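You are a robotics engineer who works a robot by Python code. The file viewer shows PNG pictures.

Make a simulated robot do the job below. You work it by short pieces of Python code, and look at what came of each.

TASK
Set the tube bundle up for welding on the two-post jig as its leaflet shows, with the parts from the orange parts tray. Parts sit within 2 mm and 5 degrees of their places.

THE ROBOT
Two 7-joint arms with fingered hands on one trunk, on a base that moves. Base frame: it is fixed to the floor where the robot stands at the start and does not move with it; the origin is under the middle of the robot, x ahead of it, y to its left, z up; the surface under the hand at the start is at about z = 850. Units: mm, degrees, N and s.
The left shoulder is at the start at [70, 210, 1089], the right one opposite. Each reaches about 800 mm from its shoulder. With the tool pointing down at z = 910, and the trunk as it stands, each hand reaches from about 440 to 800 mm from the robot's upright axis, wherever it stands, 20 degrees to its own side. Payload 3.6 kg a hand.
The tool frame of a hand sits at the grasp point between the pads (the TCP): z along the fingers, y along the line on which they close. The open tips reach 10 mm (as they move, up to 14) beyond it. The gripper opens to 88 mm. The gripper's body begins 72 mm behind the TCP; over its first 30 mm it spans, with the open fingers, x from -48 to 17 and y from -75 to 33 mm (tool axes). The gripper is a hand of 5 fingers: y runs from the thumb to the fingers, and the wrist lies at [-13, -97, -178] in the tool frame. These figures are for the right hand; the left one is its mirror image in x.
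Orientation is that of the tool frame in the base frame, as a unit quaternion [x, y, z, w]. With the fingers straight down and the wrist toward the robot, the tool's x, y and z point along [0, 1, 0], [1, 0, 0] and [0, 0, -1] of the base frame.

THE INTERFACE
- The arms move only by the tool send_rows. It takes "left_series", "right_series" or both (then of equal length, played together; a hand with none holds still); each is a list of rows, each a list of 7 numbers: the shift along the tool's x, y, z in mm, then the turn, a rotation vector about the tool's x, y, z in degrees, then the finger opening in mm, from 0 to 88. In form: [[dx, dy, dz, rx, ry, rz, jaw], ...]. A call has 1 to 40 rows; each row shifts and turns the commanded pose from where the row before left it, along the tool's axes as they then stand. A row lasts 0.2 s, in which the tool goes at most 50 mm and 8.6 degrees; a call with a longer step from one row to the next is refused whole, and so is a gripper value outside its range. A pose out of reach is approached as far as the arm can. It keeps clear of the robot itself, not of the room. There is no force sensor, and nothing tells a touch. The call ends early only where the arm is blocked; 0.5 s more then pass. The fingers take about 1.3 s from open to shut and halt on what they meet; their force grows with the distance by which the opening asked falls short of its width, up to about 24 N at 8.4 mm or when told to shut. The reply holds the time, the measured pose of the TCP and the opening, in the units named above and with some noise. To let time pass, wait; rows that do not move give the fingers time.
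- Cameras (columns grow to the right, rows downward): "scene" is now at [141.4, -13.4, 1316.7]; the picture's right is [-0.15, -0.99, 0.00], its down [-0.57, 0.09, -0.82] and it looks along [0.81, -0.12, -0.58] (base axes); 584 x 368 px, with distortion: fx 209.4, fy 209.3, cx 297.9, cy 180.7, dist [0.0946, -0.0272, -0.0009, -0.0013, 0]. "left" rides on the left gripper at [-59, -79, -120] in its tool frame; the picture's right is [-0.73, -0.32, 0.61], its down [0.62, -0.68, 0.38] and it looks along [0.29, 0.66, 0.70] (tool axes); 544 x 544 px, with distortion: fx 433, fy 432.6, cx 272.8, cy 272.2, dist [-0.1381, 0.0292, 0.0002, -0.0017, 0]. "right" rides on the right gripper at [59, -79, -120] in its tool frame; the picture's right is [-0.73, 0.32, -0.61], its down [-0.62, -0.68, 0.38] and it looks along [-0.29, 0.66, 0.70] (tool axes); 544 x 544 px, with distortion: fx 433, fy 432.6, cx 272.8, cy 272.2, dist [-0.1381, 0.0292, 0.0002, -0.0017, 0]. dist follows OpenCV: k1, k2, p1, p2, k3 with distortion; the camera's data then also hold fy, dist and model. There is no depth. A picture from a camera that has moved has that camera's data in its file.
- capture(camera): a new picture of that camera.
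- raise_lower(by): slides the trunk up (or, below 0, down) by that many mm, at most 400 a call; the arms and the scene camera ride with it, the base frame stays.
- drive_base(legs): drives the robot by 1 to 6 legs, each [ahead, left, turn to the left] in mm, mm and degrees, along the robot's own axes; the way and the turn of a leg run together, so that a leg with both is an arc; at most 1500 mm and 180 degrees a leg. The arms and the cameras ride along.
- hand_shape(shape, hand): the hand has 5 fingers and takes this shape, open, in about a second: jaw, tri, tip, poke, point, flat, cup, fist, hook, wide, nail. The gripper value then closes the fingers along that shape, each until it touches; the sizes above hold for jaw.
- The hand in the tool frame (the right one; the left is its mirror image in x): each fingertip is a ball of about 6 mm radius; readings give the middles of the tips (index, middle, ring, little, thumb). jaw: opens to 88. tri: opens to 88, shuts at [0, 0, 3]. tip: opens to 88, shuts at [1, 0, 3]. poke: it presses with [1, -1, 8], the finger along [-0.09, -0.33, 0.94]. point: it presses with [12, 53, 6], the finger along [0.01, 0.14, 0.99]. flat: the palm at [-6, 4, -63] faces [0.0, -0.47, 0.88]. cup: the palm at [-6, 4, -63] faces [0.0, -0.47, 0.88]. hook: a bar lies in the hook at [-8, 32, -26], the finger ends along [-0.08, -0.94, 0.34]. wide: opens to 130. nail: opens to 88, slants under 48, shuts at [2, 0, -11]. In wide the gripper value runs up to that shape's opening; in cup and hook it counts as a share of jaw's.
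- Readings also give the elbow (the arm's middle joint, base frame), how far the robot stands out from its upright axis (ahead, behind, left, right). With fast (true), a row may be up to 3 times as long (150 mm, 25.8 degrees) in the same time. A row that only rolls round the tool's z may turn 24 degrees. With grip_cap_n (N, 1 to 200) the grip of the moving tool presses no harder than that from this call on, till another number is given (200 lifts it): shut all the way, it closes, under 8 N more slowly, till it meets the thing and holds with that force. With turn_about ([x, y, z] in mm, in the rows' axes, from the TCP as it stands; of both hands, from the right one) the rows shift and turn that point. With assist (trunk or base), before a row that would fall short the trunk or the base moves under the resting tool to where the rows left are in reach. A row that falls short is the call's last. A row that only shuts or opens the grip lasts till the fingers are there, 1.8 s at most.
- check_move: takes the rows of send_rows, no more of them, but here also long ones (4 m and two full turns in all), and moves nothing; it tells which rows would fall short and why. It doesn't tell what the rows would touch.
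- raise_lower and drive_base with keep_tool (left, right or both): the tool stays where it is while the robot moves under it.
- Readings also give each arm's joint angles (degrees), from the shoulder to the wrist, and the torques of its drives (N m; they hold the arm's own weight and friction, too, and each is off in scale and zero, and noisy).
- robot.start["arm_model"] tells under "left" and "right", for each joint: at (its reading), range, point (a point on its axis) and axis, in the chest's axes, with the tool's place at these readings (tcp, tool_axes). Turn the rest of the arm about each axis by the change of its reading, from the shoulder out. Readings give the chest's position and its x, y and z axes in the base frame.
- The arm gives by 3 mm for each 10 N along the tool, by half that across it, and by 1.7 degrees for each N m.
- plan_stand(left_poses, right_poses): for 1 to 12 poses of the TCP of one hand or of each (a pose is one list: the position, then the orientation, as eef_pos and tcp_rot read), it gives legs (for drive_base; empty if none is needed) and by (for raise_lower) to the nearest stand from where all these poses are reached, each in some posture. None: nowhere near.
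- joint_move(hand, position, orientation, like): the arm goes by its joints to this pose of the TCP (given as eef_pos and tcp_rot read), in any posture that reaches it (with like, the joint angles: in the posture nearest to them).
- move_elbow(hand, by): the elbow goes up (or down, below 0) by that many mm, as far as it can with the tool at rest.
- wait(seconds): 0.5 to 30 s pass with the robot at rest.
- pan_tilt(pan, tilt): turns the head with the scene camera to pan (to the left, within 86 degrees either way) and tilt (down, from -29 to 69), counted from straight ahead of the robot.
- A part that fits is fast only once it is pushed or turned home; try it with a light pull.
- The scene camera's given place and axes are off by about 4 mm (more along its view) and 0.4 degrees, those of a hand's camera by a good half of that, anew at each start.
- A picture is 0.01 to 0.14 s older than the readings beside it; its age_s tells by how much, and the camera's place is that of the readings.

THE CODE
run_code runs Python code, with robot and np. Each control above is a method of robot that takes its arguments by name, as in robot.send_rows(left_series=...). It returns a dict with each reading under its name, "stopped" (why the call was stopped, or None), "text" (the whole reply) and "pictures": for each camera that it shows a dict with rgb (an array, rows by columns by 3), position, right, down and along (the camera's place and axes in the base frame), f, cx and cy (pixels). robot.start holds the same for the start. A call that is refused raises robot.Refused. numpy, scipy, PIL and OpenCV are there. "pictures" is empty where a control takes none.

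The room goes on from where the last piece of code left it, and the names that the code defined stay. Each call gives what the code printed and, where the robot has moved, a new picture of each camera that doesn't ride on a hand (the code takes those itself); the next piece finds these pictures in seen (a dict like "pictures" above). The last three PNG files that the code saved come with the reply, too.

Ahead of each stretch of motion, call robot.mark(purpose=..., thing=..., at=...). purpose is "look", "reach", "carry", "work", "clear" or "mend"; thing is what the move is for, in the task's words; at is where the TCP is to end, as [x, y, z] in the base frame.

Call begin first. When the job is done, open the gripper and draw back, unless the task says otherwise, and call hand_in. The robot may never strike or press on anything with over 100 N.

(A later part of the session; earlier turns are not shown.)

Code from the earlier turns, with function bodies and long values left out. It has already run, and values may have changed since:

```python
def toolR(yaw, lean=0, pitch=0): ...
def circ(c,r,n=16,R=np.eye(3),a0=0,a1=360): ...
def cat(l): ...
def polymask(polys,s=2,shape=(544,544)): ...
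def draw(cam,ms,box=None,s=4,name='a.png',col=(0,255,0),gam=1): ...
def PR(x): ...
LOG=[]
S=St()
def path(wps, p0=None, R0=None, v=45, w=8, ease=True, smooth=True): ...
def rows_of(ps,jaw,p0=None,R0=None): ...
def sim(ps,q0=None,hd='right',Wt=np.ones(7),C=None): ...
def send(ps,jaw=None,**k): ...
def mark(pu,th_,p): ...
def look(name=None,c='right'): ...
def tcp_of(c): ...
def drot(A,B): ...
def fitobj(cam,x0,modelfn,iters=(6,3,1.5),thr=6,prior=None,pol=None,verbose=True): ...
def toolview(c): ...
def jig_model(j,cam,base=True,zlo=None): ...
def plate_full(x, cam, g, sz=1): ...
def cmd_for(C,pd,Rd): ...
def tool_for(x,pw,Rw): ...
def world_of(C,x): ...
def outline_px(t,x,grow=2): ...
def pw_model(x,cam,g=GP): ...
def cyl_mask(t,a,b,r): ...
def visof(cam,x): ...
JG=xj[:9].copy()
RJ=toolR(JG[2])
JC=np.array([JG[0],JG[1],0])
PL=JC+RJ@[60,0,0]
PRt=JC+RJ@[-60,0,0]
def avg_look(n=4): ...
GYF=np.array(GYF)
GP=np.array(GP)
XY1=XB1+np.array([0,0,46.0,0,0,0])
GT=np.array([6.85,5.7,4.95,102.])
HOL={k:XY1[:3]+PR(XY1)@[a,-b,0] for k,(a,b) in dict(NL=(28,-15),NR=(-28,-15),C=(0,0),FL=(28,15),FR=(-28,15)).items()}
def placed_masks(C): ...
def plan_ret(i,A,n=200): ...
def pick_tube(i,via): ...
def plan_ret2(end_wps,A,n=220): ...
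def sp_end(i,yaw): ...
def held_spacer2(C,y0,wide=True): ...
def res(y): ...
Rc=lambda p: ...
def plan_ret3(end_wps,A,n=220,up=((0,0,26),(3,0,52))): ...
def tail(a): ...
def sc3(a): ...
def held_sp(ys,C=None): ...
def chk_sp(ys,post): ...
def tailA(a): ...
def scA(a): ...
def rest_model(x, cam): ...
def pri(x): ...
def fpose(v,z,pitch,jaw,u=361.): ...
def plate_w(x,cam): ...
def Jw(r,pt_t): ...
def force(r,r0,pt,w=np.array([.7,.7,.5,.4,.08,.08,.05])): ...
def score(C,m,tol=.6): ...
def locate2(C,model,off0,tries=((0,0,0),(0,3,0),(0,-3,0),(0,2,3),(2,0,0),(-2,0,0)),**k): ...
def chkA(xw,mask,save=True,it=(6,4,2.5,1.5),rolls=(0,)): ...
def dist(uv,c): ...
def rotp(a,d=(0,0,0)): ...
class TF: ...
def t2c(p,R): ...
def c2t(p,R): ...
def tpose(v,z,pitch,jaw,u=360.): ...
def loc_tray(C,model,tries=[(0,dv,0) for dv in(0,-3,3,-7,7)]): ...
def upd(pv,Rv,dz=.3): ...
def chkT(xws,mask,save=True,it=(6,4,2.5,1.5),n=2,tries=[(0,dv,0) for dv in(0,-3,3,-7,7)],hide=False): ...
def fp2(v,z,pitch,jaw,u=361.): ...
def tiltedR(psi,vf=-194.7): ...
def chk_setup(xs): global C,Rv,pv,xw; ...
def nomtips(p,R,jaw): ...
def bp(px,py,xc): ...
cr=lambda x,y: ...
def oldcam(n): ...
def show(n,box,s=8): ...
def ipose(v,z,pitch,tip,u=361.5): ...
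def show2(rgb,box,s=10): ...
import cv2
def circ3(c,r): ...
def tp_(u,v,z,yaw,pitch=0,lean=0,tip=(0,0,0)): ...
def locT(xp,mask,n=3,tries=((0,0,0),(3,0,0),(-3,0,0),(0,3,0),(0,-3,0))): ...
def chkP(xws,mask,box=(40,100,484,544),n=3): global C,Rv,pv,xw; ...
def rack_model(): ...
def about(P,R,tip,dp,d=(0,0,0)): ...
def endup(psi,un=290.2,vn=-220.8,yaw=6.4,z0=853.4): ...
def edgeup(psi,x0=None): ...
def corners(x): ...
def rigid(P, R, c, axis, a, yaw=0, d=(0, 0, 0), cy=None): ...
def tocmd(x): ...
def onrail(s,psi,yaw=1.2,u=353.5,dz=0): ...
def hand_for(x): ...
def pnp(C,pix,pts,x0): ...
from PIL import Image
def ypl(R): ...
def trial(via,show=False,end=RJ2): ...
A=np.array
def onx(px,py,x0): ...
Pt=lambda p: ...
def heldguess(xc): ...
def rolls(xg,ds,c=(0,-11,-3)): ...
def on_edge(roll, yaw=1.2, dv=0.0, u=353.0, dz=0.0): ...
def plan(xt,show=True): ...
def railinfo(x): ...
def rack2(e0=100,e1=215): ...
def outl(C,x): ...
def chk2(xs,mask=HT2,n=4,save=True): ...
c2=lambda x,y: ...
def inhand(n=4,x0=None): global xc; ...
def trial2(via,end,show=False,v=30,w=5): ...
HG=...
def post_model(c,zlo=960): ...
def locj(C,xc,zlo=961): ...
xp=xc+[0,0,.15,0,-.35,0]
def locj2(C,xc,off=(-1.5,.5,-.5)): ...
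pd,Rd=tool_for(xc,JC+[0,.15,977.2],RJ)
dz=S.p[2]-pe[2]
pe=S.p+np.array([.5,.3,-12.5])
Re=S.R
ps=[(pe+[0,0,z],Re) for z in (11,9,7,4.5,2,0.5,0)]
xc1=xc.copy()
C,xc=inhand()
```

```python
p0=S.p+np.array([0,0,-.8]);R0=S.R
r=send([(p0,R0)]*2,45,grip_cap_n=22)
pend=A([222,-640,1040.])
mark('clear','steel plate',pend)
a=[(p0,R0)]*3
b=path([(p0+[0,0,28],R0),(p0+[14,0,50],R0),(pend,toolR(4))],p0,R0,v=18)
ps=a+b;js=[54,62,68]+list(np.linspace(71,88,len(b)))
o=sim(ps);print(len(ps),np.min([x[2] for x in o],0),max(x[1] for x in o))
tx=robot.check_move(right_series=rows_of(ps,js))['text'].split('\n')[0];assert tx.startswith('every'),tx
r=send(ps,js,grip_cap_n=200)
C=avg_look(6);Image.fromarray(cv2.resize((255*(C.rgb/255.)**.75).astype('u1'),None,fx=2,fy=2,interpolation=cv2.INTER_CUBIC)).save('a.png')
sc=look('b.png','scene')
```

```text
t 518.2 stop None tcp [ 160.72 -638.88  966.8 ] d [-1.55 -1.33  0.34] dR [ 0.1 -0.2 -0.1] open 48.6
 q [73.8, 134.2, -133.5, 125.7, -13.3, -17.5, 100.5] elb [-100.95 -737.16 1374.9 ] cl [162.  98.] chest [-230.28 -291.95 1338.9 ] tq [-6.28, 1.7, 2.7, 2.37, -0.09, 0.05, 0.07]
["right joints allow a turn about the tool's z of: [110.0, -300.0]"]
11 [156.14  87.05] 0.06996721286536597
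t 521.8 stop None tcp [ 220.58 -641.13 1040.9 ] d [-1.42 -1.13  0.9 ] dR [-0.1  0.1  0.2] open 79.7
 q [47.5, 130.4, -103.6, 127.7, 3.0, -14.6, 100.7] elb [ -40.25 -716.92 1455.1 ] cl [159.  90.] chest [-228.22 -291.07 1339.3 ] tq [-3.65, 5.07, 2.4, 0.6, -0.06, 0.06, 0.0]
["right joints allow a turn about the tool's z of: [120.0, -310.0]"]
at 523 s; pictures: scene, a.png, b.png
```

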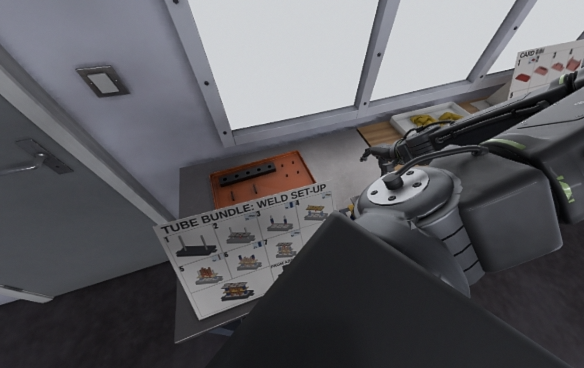

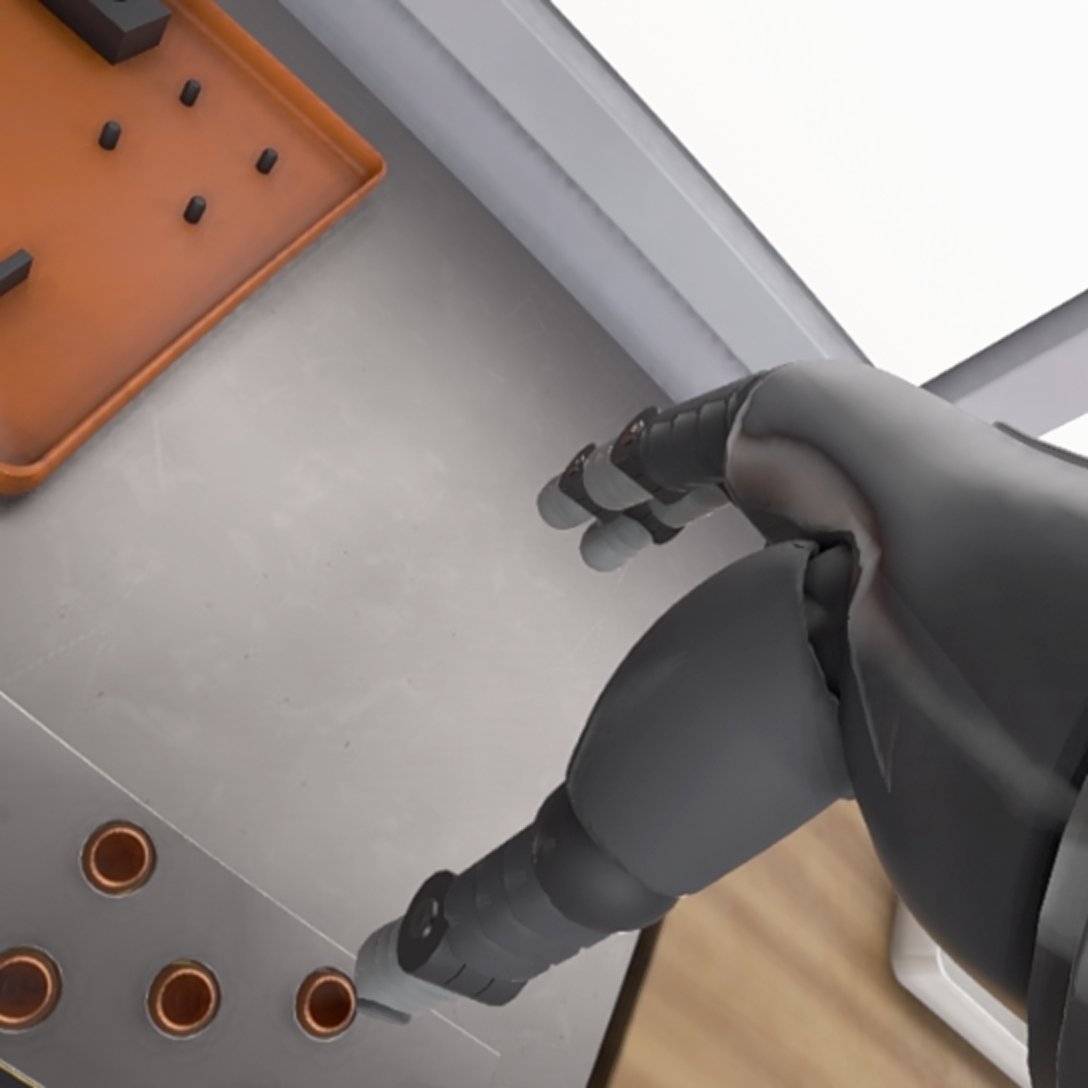

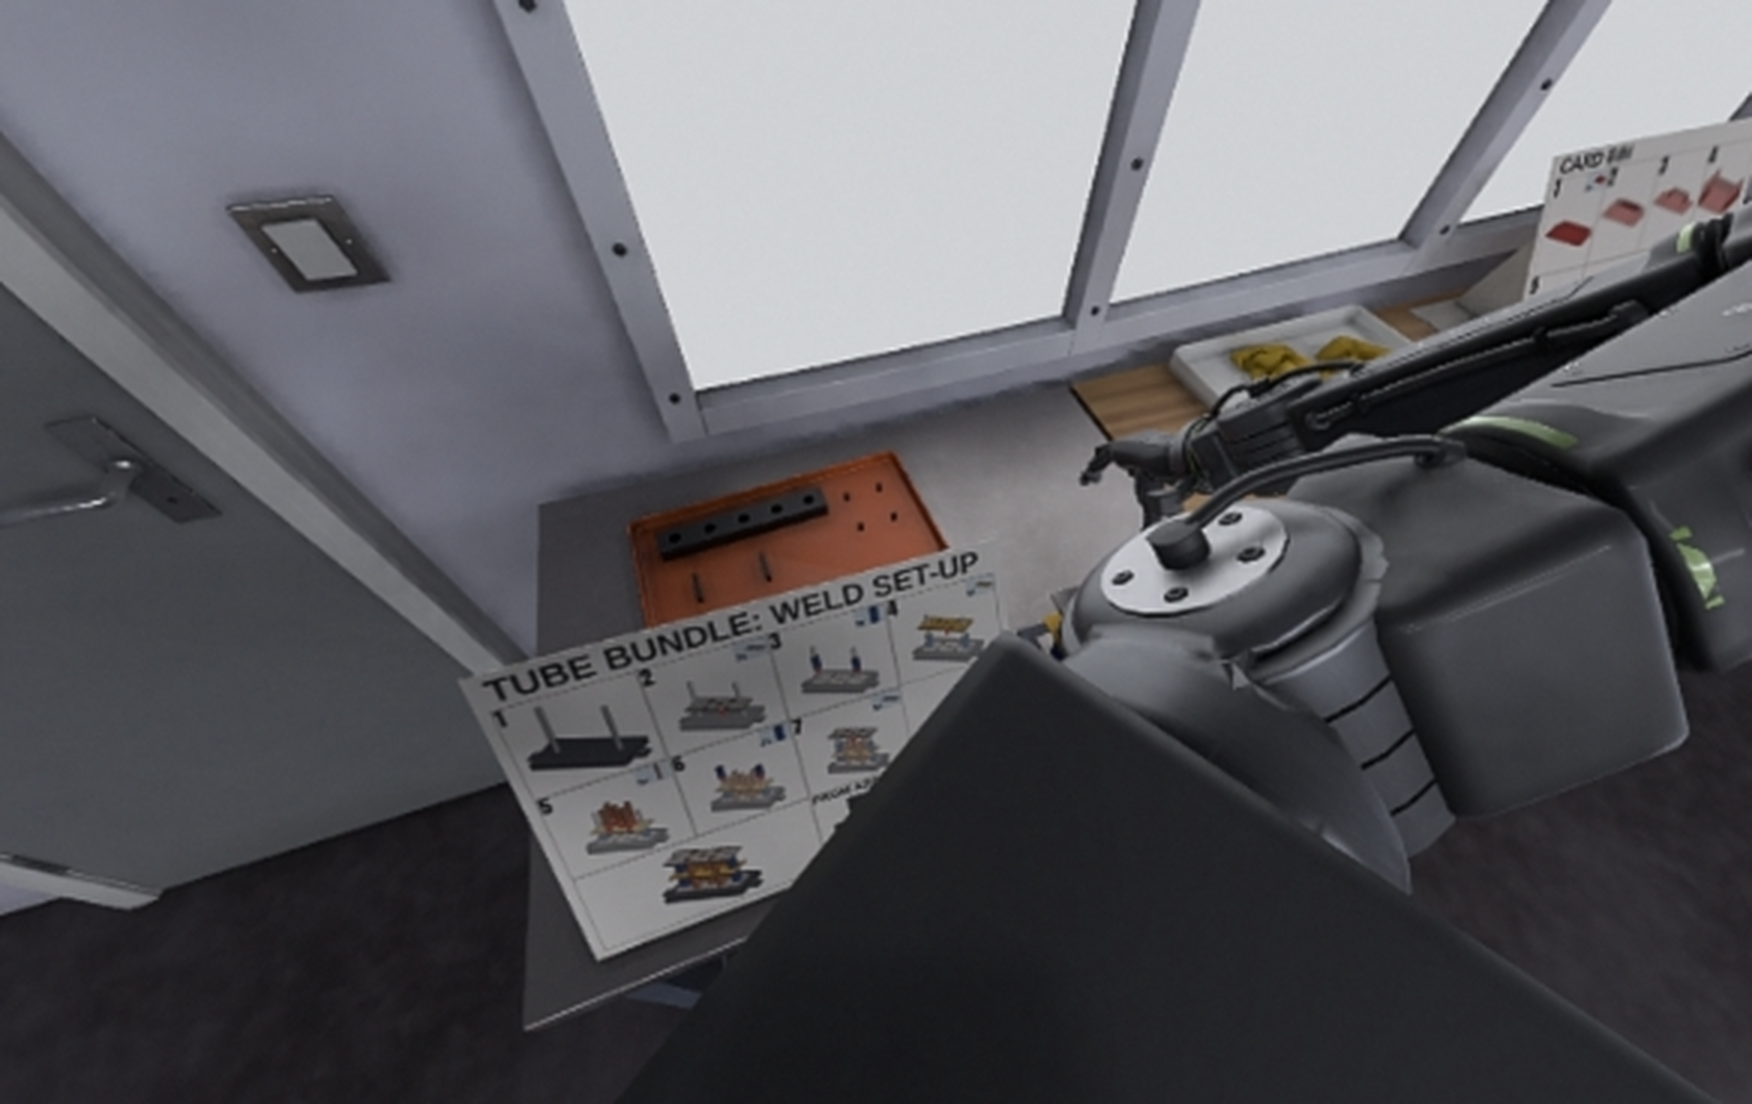

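```python
feat=np.array([JC+RJ@[x,y,0]+[0,0,z] for x in(-75,-28,0,28,75) for y in(-27,27) for z in(965,)]+[JC+RJ@[x,-27,0]+[0,0,z] for x in(-75,0,75) for z in(917,870)]+[PL+[0,0,983],PRt+[0,0,983]])
hm=polymask([[(350,960),(400,900),(530,820),(565,770),(600,680),(660,600),(580,575),(530,510),(620,410),(780,355),(1088,420),(1088,1088),(1020,1020),(850,810),(690,900),(620,940),(500,1010),(380,1030)]])
t=toolview(C);res=[]
for u in(60,90,120,150):
  for v in(-640,-670,-700,-730):
    for z in(1030,1060):
      for ya in(0,15,30,45):
        R=toolR(ya);p=A([u,v,z],float);px=t.proj((feat-p)@R)
        ins=(px>8).all(1)&(px<536).all(1)
        vis=sum(bool(i) and (hm[int(q[1]),int(q[0])]==hm[5,5]) for i,q in zip(ins,px))
        if vis>=len(feat)-1:
            ps=path([(p,R)]);o=sim(ps);Q=np.array([x[0] for x in o])
            res.append((vis,u,v,z,ya,round(max(x[1] for x in o),1),np.min([x[2] for x in o]).round(),Q[-1].round().tolist(),len(ps)))
for x in sorted(res,key=lambda x:(-x[0],x[5],x[-1]))[:25]:print(x)
```

```text
(np.int64(18), 90, -700, 1030, 15, np.float64(0.0), np.float64(103.0), [55.0, 147.0, -126.0, 123.0, 36.0, 12.0, 39.0], 5)
(np.int64(18), 90, -700, 1060, 15, np.float64(0.0), np.float64(104.0), [43.0, 147.0, -122.0, 126.0, 51.0, 19.0, 29.0], 5)
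(np.int64(18), 90, -700, 1060, 30, np.float64(0.0), np.float64(107.0), [48.0, 147.0, -121.0, 120.0, 17.0, 25.0, 51.0], 5)
(np.int64(18), 120, -700, 1030, 30, np.float64(0.0), np.float64(104.0), [63.0, 145.0, -121.0, 116.0, -17.0, 21.0, 82.0], 5)
(np.int64(18), 120, -700, 1060, 30, np.float64(0.0), np.float64(105.0), [56.0, 147.0, -116.0, 119.0, -7.0, 23.0, 77.0], 5)
(np.int64(18), 120, -730, 1030, 30, np.float64(0.0), np.float64(107.0), [65.0, 144.0, -121.0, 110.0, -16.0, 27.0, 81.0], 5)
(np.int64(18), 120, -730, 1060, 30, np.float64(0.0), np.float64(109.0), [59.0, 146.0, -117.0, 112.0, -11.0, 29.0, 79.0], 5)
(np.int64(18), 60, -700, 1060, 15, np.float64(0.0), np.float64(102.0), [40.0, 147.0, -127.0, 127.0, 57.0, 25.0, 21.0], 6)
(np.int64(18), 60, -730, 1060, 15, np.float64(0.0), np.float64(104.0), [42.0, 147.0, -128.0, 120.0, 45.0, 27.0, 33.0], 6)
(np.int64(18), 60, -730, 1060, 30, np.float64(0.0), np.float64(107.0), [47.0, 147.0, -126.0, 115.0, 20.0, 33.0, 45.0], 6)
(np.int64(18), 120, -700, 1060, 45, np.float64(0.0), np.float64(101.0), [59.0, 145.0, -115.0, 113.0, -18.0, 35.0, 76.0], 7)
(np.int64(18), 150, -700, 1030, 45, np.float64(0.0), np.float64(99.0), [62.0, 137.0, -117.0, 108.0, -18.0, 32.0, 76.0], 7)
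(np.int64(18), 150, -700, 1060, 45, np.float64(0.0), np.float64(100.0), [58.0, 140.0, -112.0, 111.0, -16.0, 34.0, 78.0], 7)
(np.int64(18), 120, -670, 1060, 15, np.float64(0.1), np.float64(103.0), [49.0, 147.0, -117.0, 130.0, 48.0, 7.0, 35.0], 4)
(np.int64(18), 90, -730, 1030, 30, np.float64(0.1), np.float64(109.0), [62.0, 147.0, -124.0, 111.0, -7.0, 27.0, 70.0], 5)
(np.int64(18), 90, -730, 1060, 30, np.float64(0.1), np.float64(110.0), [52.0, 147.0, -121.0, 114.0, 7.0, 30.0, 60.0], 5)
(np.int64(18), 90, -730, 1060, 45, np.float64(0.1), np.float64(104.0), [59.0, 147.0, -118.0, 108.0, -13.0, 41.0, 67.0], 7)
(np.int64(18), 120, -730, 1030, 45, np.float64(0.1), np.float64(102.0), [65.0, 141.0, -120.0, 104.0, -19.0, 38.0, 73.0], 7)
(np.int64(18), 120, -730, 1060, 45, np.float64(0.1), np.float64(103.0), [61.0, 144.0, -115.0, 106.0, -18.0, 40.0, 74.0], 7)
(np.int64(18), 150, -730, 1030, 45, np.float64(0.1), np.float64(101.0), [64.0, 137.0, -118.0, 101.0, -17.0, 38.0, 75.0], 7)
(np.int64(18), 150, -730, 1060, 45, np.float64(0.1), np.float64(102.0), [60.0, 139.0, -113.0, 104.0, -16.0, 40.0, 76.0], 7)
(np.int64(18), 60, -670, 1060, 15, np.float64(10.7), np.float64(103.0), [21.0, 137.0, -125.0, 135.0, -91.0, -42.0, 172.0], 5)
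(np.int64(18), 90, -670, 1060, 15, np.float64(11.7), np.float64(101.0), [36.0, 144.0, -122.0, 134.0, -91.0, -22.0, 172.0], 5)
(np.int64(17), 60, -640, 1060, 0, np.float64(0.0), np.float64(96.0), [37.0, 147.0, -128.0, 144.0, -68.0, -27.0, 156.0], 5)
(np.int64(17), 90, -640, 1060, 0, np.float64(0.0), np.float64(94.0), [41.0, 146.0, -122.0, 143.0, -54.0, -22.0, 146.0], 5)
at 523 s; pictures: none, as the robot has not moved
```

```python
pend=A([128,-730,1058.]);mark('clear','steel plate',pend)
ps=path([(pend,toolR(38))],v=35,w=6)
o=sim(ps);print(len(ps),np.min([x[2] for x in o],0),max(x[1] for x in o),o[-1][0].round())
tx=robot.check_move(right_series=rows_of(ps,88))['text'].split('\n')[0];assert tx.startswith('every'),tx
r=send(ps,88)
C=avg_look(8);Image.fromarray(cv2.resize((255*(C.rgb/255.)**.75).astype('u1'),None,fx=2,fy=2,interpolation=cv2.INTER_CUBIC)).save('a.png')
```

```text
7 [169.26 101.9 ] 0.022054803651348903 [  61.  144. -116.  108.  -16.   35.   78.]
t 525.3 stop None tcp [ 127.31 -731.31 1057.8 ] d [-0.69 -1.31 -0.2 ] dR [ 0.2 -0.2 -0. ] open 79.7
 q [60.9, 144.9, -115.4, 107.9, -15.9, 35.7, 78.1] elb [-135.14 -713.93 1438.5 ] cl [268. 200.] chest [-227.77 -291.45 1336.5 ] tq [-8.05, 3.87, 3.05, -0.54, 0.25, 0.23, 0.01]
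["right joints allow a turn about the tool's z of: [30.0, -280.0]"]
at 526 s; pictures: scene, a.png
```

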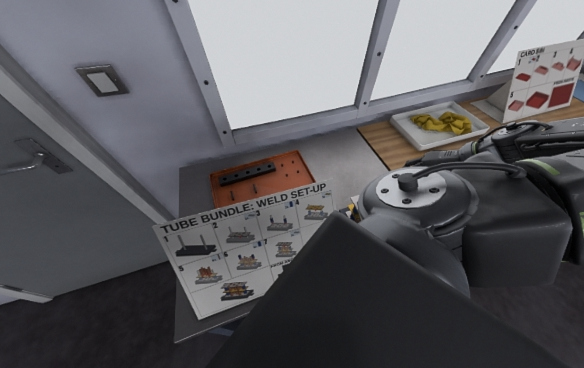

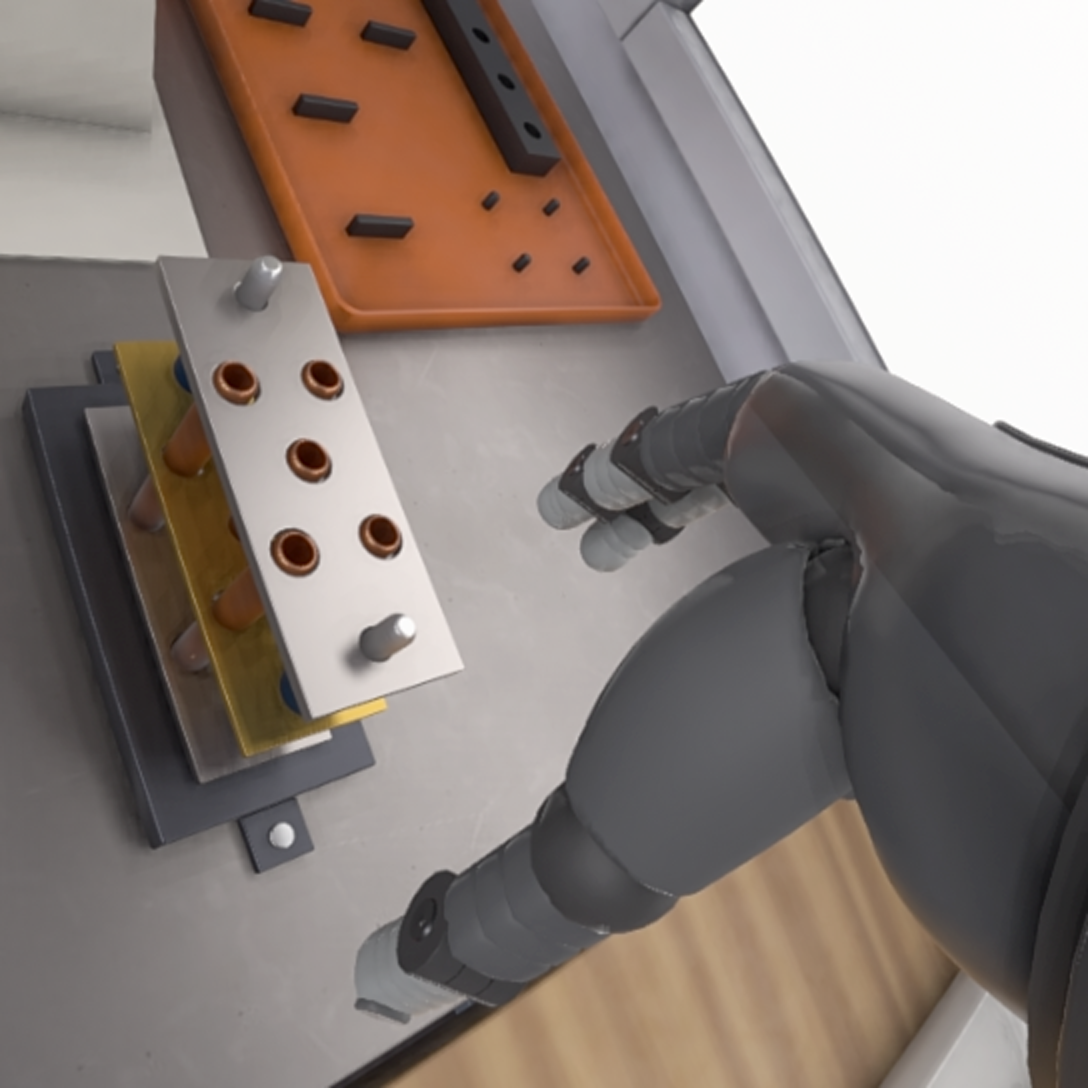

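```python
HO=[(350,960),(400,900),(530,820),(565,770),(600,680),(660,600),(580,575),(530,510),(620,410),(780,355),(1088,420),(1088,1088),(1020,1020),(850,810),(690,900),(620,940),(500,1010),(380,1030)]
XT=np.array([JC[0],JC[1],964.85,0,0,90.46]);XB=np.array([JC[0],JC[1],870.3,0,0,90.46])
def hull(x,g=1.5): return cv2.convexHull((C.proj(x[:3]+np.array([(a*(75+g),b*(27+g),z) for a in(1,0,-1) for b in(1,-1) for z in(0,-6)])@PR(x).T)*2).astype('f4'))[:,0].tolist()
tm=lambda:[cyl_mask(C,h-[0,0,46],h+[0,0,50],7.5) for h in HOL.values()]
C.mask=polymask([HO])
def modj(c):
    m=jig_model(JG,c,zlo=968);return m
# base edges hidden by the stack are masked; posts are kept
hid=polymask([HO,hull(XY1),hull(XB)]);top=polymask([hull(XT)]);post=polymask([cyl_mask(C,P_+[0,0,968],P_+[0,0,983],8) for P_ in(PL,PRt)])
free=hid[5,540]
mk=np.where((hid!=free)|(top!=free),np.array(not free) if hid.dtype==bool else (255 if free==0 else 0),free).astype(hid.dtype);mk[post!=free]=free;C.mask=mk
locate2(C,modj,np.array([-1.5,.5,-.5]),thr=4,iters=(8,5,3,2,1.5),sign=(2,2,2,.15,.15,.15))
C.mask=polymask([HO]);C.vis=visof(C,XT);xT=fitobj(C,XT,lambda y:pw_model(y,C),iters=(3,2,1.5));print('top plate - nominal',(xT-XT).round(2))
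C.mask=polymask([HO,hull(XT)]+tm());XYn=np.array([JC[0],JC[1],916.85,0,0,90.46]);C.vis=visof(C,XYn)
xY=fitobj(C,XYn,lambda y:pw_model(y,C,GYF),iters=(3,2,1.5),prior=lambda y:(y-XYn)/np.array([1,1,3,2,2,2]));print('baffle - nominal',(xY-XYn).round(2))
C.mask=polymask([HO,hull(XT),hull(XYn)]+tm())
xB=fitobj(C,XB,lambda y:pw_model(y,C),iters=(3,2,1.5),prior=lambda y:(y-XB)/np.array([.5,.5,3,2,2,2]));print('bottom plate - nominal',(xB-XB).round(2))
C.mask=polymask([HO]);ms=[]
for k,(a,b) in dict(NL=(28,-15),NR=(-28,-15),C=(0,0),FL=(28,15),FR=(-28,15)).items():
    nom=JC+RJ@[a,b,0]+[0,0,968.5];f=lambda y:circ(nom+y,GT[2],20)
    y=fitobj(C,[0,0,0.],f,iters=(2,1.5,1),thr=3,prior=lambda y:y/np.array([.6,.6,3]),verbose=False);ms.append(f(y));print(k,y.round(2))
_=draw(C,[modj(C),pw_model(xT,C),pw_model(xY,C,GYF)]+ms,(0,110,260,450),4,'a.png',gam=.7)
print('pegs now',[C.onz(*c2(*p),853.4).round(1) for p in [(486,205),(548,212),(518,268),(578,270)]])
print('spacer picks',[LOG[i][0].round(1) for i in range(len(LOG)) if LOG[i][0][0]>400 and LOG[i][0][1]<-400 and LOG[i][0][2]<895][::2])
```

```text
locate n 118 med 0.2 d [ 0.63  0.66 -1.23  0.16  0.05  0.15] | tcp [ 126.16 -730.16 1058.64] off [-1.84 -0.16  0.64] [ 0.39 -0.3   0.12]
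fit n 281 / 334 med 0.17 x [ 162.24 -636.4   964.79   -0.34   -0.33   90.59] sd [0.11 0.07 0.19 0.11 0.11 0.07]
top plate - nominal [ 0.78  0.75 -0.06 -0.34 -0.33  0.13]
fit n 55 / 334 med 0.17 x [ 161.51 -636.26  915.68   -1.22   -1.56   90.98] sd [0.28 0.13 1.01 1.43 0.54 0.22]
baffle - nominal [ 0.05  0.9  -1.17 -1.22 -1.56  0.52]
fit n 68 / 334 med 0.24 x [ 161.48 -636.27  873.88  -15.27   -1.5    90.78] sd [0.38 0.16 1.09 0.87 0.8  0.18]
bottom plate - nominal [  0.01   0.88   3.58 -15.27  -1.5    0.32]
NL [-0.31  0.71  0.54]
NR [ 0.36  0.22 -0.77]
C [-0.35  0.75  0.68]
FL [-0.4   0.67  0.67]
FR [-0.31  0.92  0.74]
pegs now [array([ 428.2, -409.2,  853.4]), array([ 489.5, -405.7,  853.4]), array([ 431.8, -460.2,  853.4]), array([ 492.7, -456.1,  853.4])]
spacer picks [array([ 422.8, -442.9,  889.1]), array([ 481.9, -444.4,  889.4])]
at 526 s; pictures: a.png
```

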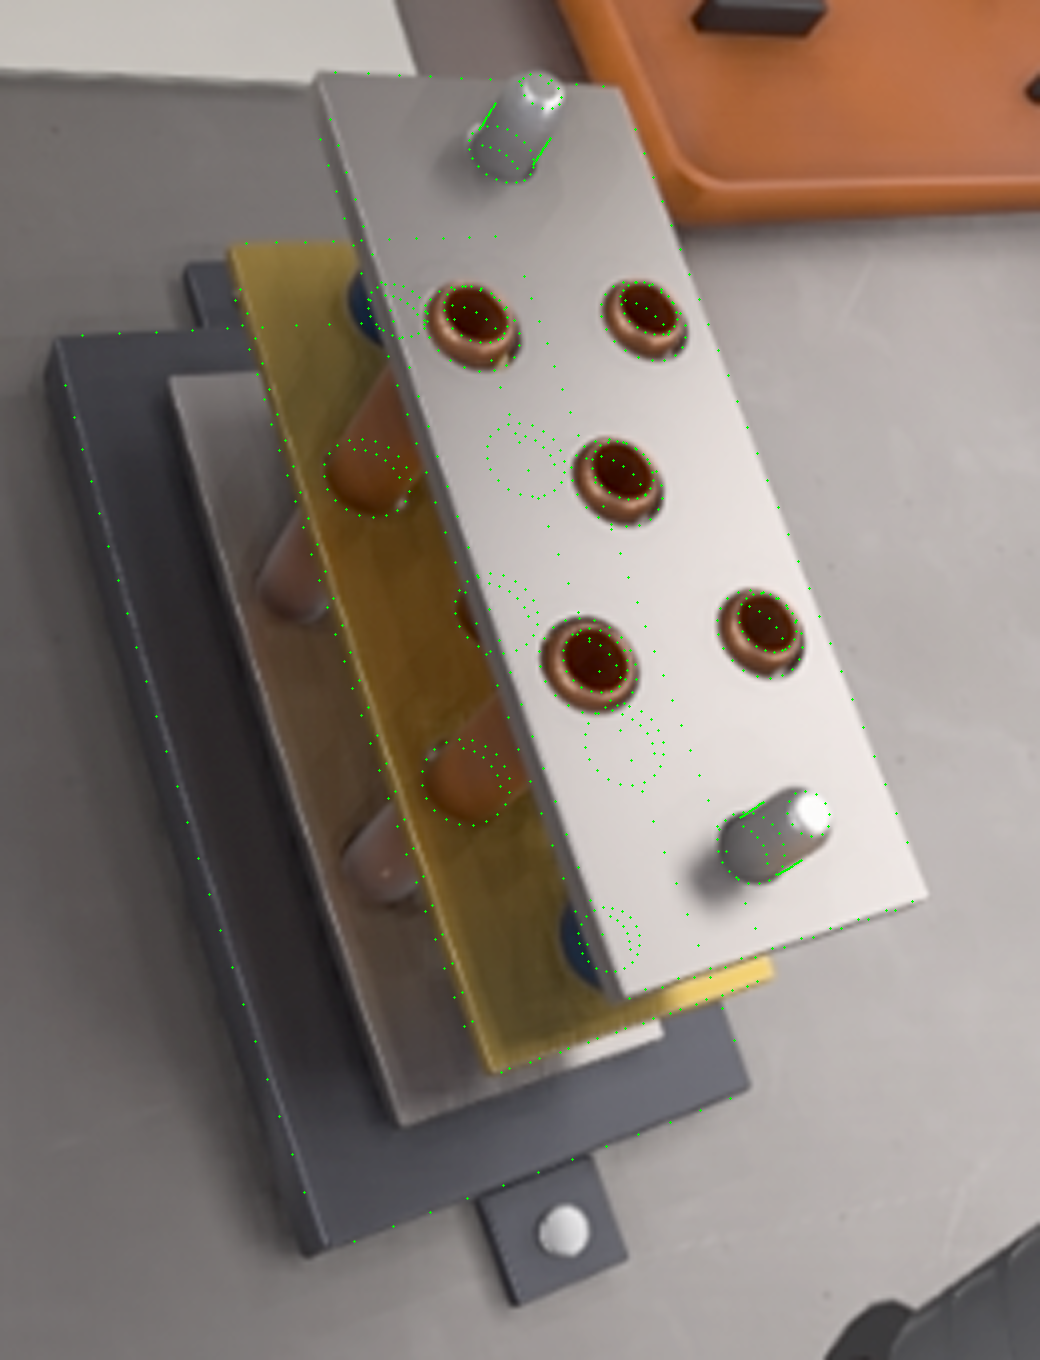

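```python
XB=np.array([JC[0],JC[1]+.5,870.6,0,0,90.46]);C.vis=visof(C,XB)
_=draw(C,[pw_model(XB,C)],(20,180,200,410),6,'a.png',gam=.55)
for nm,p in dict(near_left=(86,407),near_right=(200,781),far_right=(331,738)).items():
    print(nm,(RJ.T@(C.onz(*c2(*p),870.6)-JC))[:2].round(1))
```

```text
near_left [ 76.5 -26.4]
near_right [-73.6 -27.1]
far_right [-74.2  26.7]
at 526 s; pictures: a.png
```

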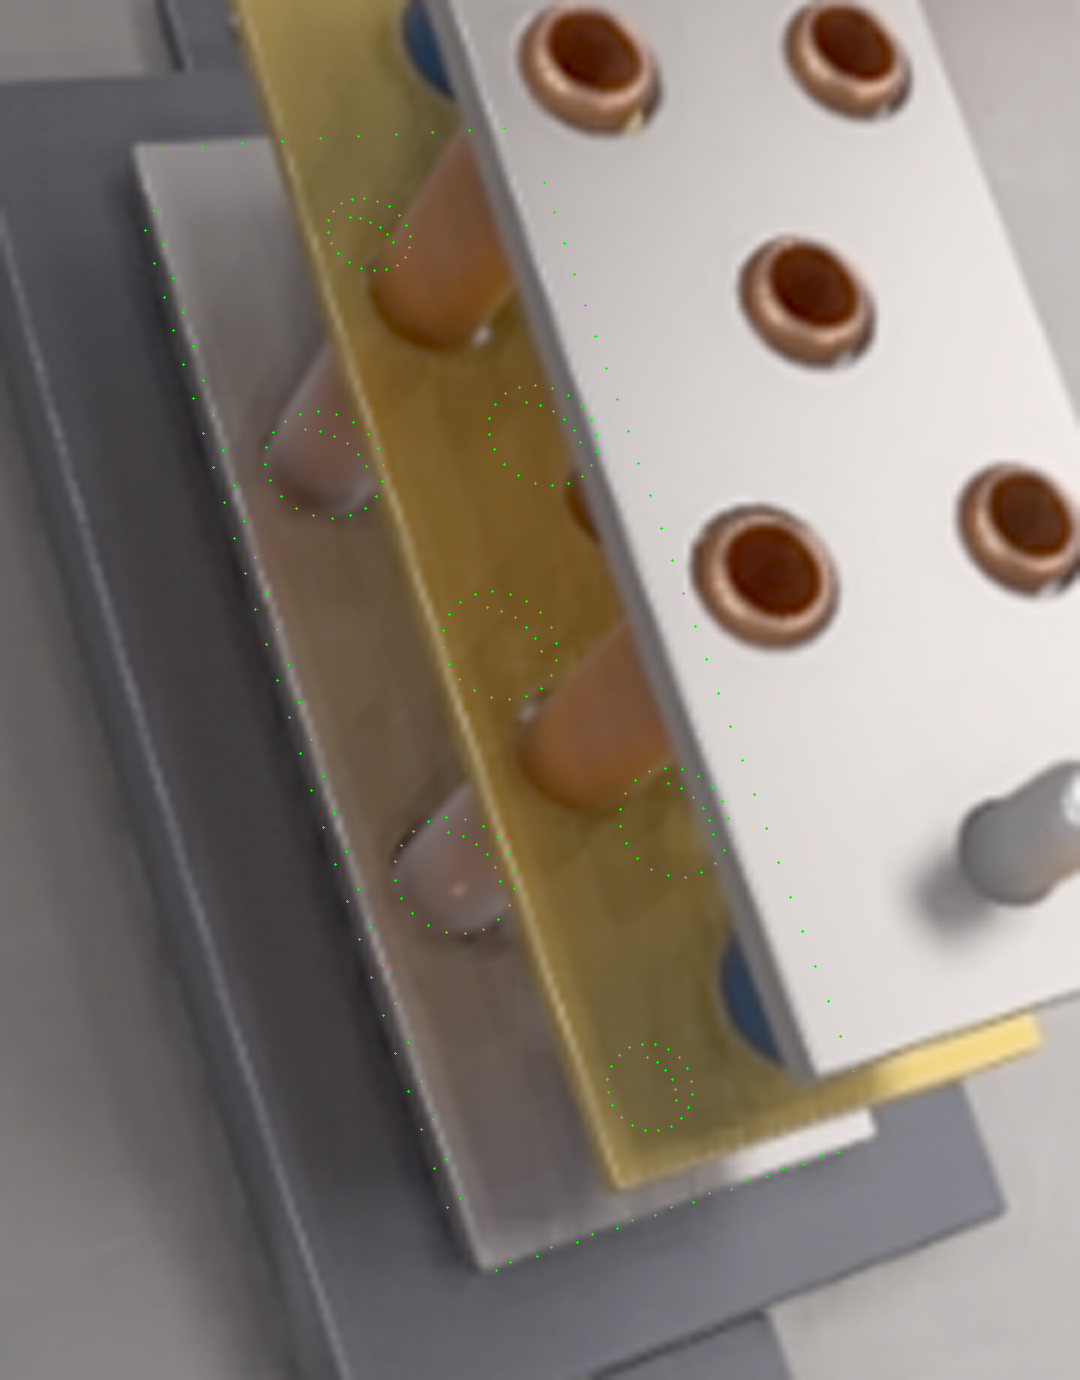

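Request:
hand_in()

```text
Handed in.
```

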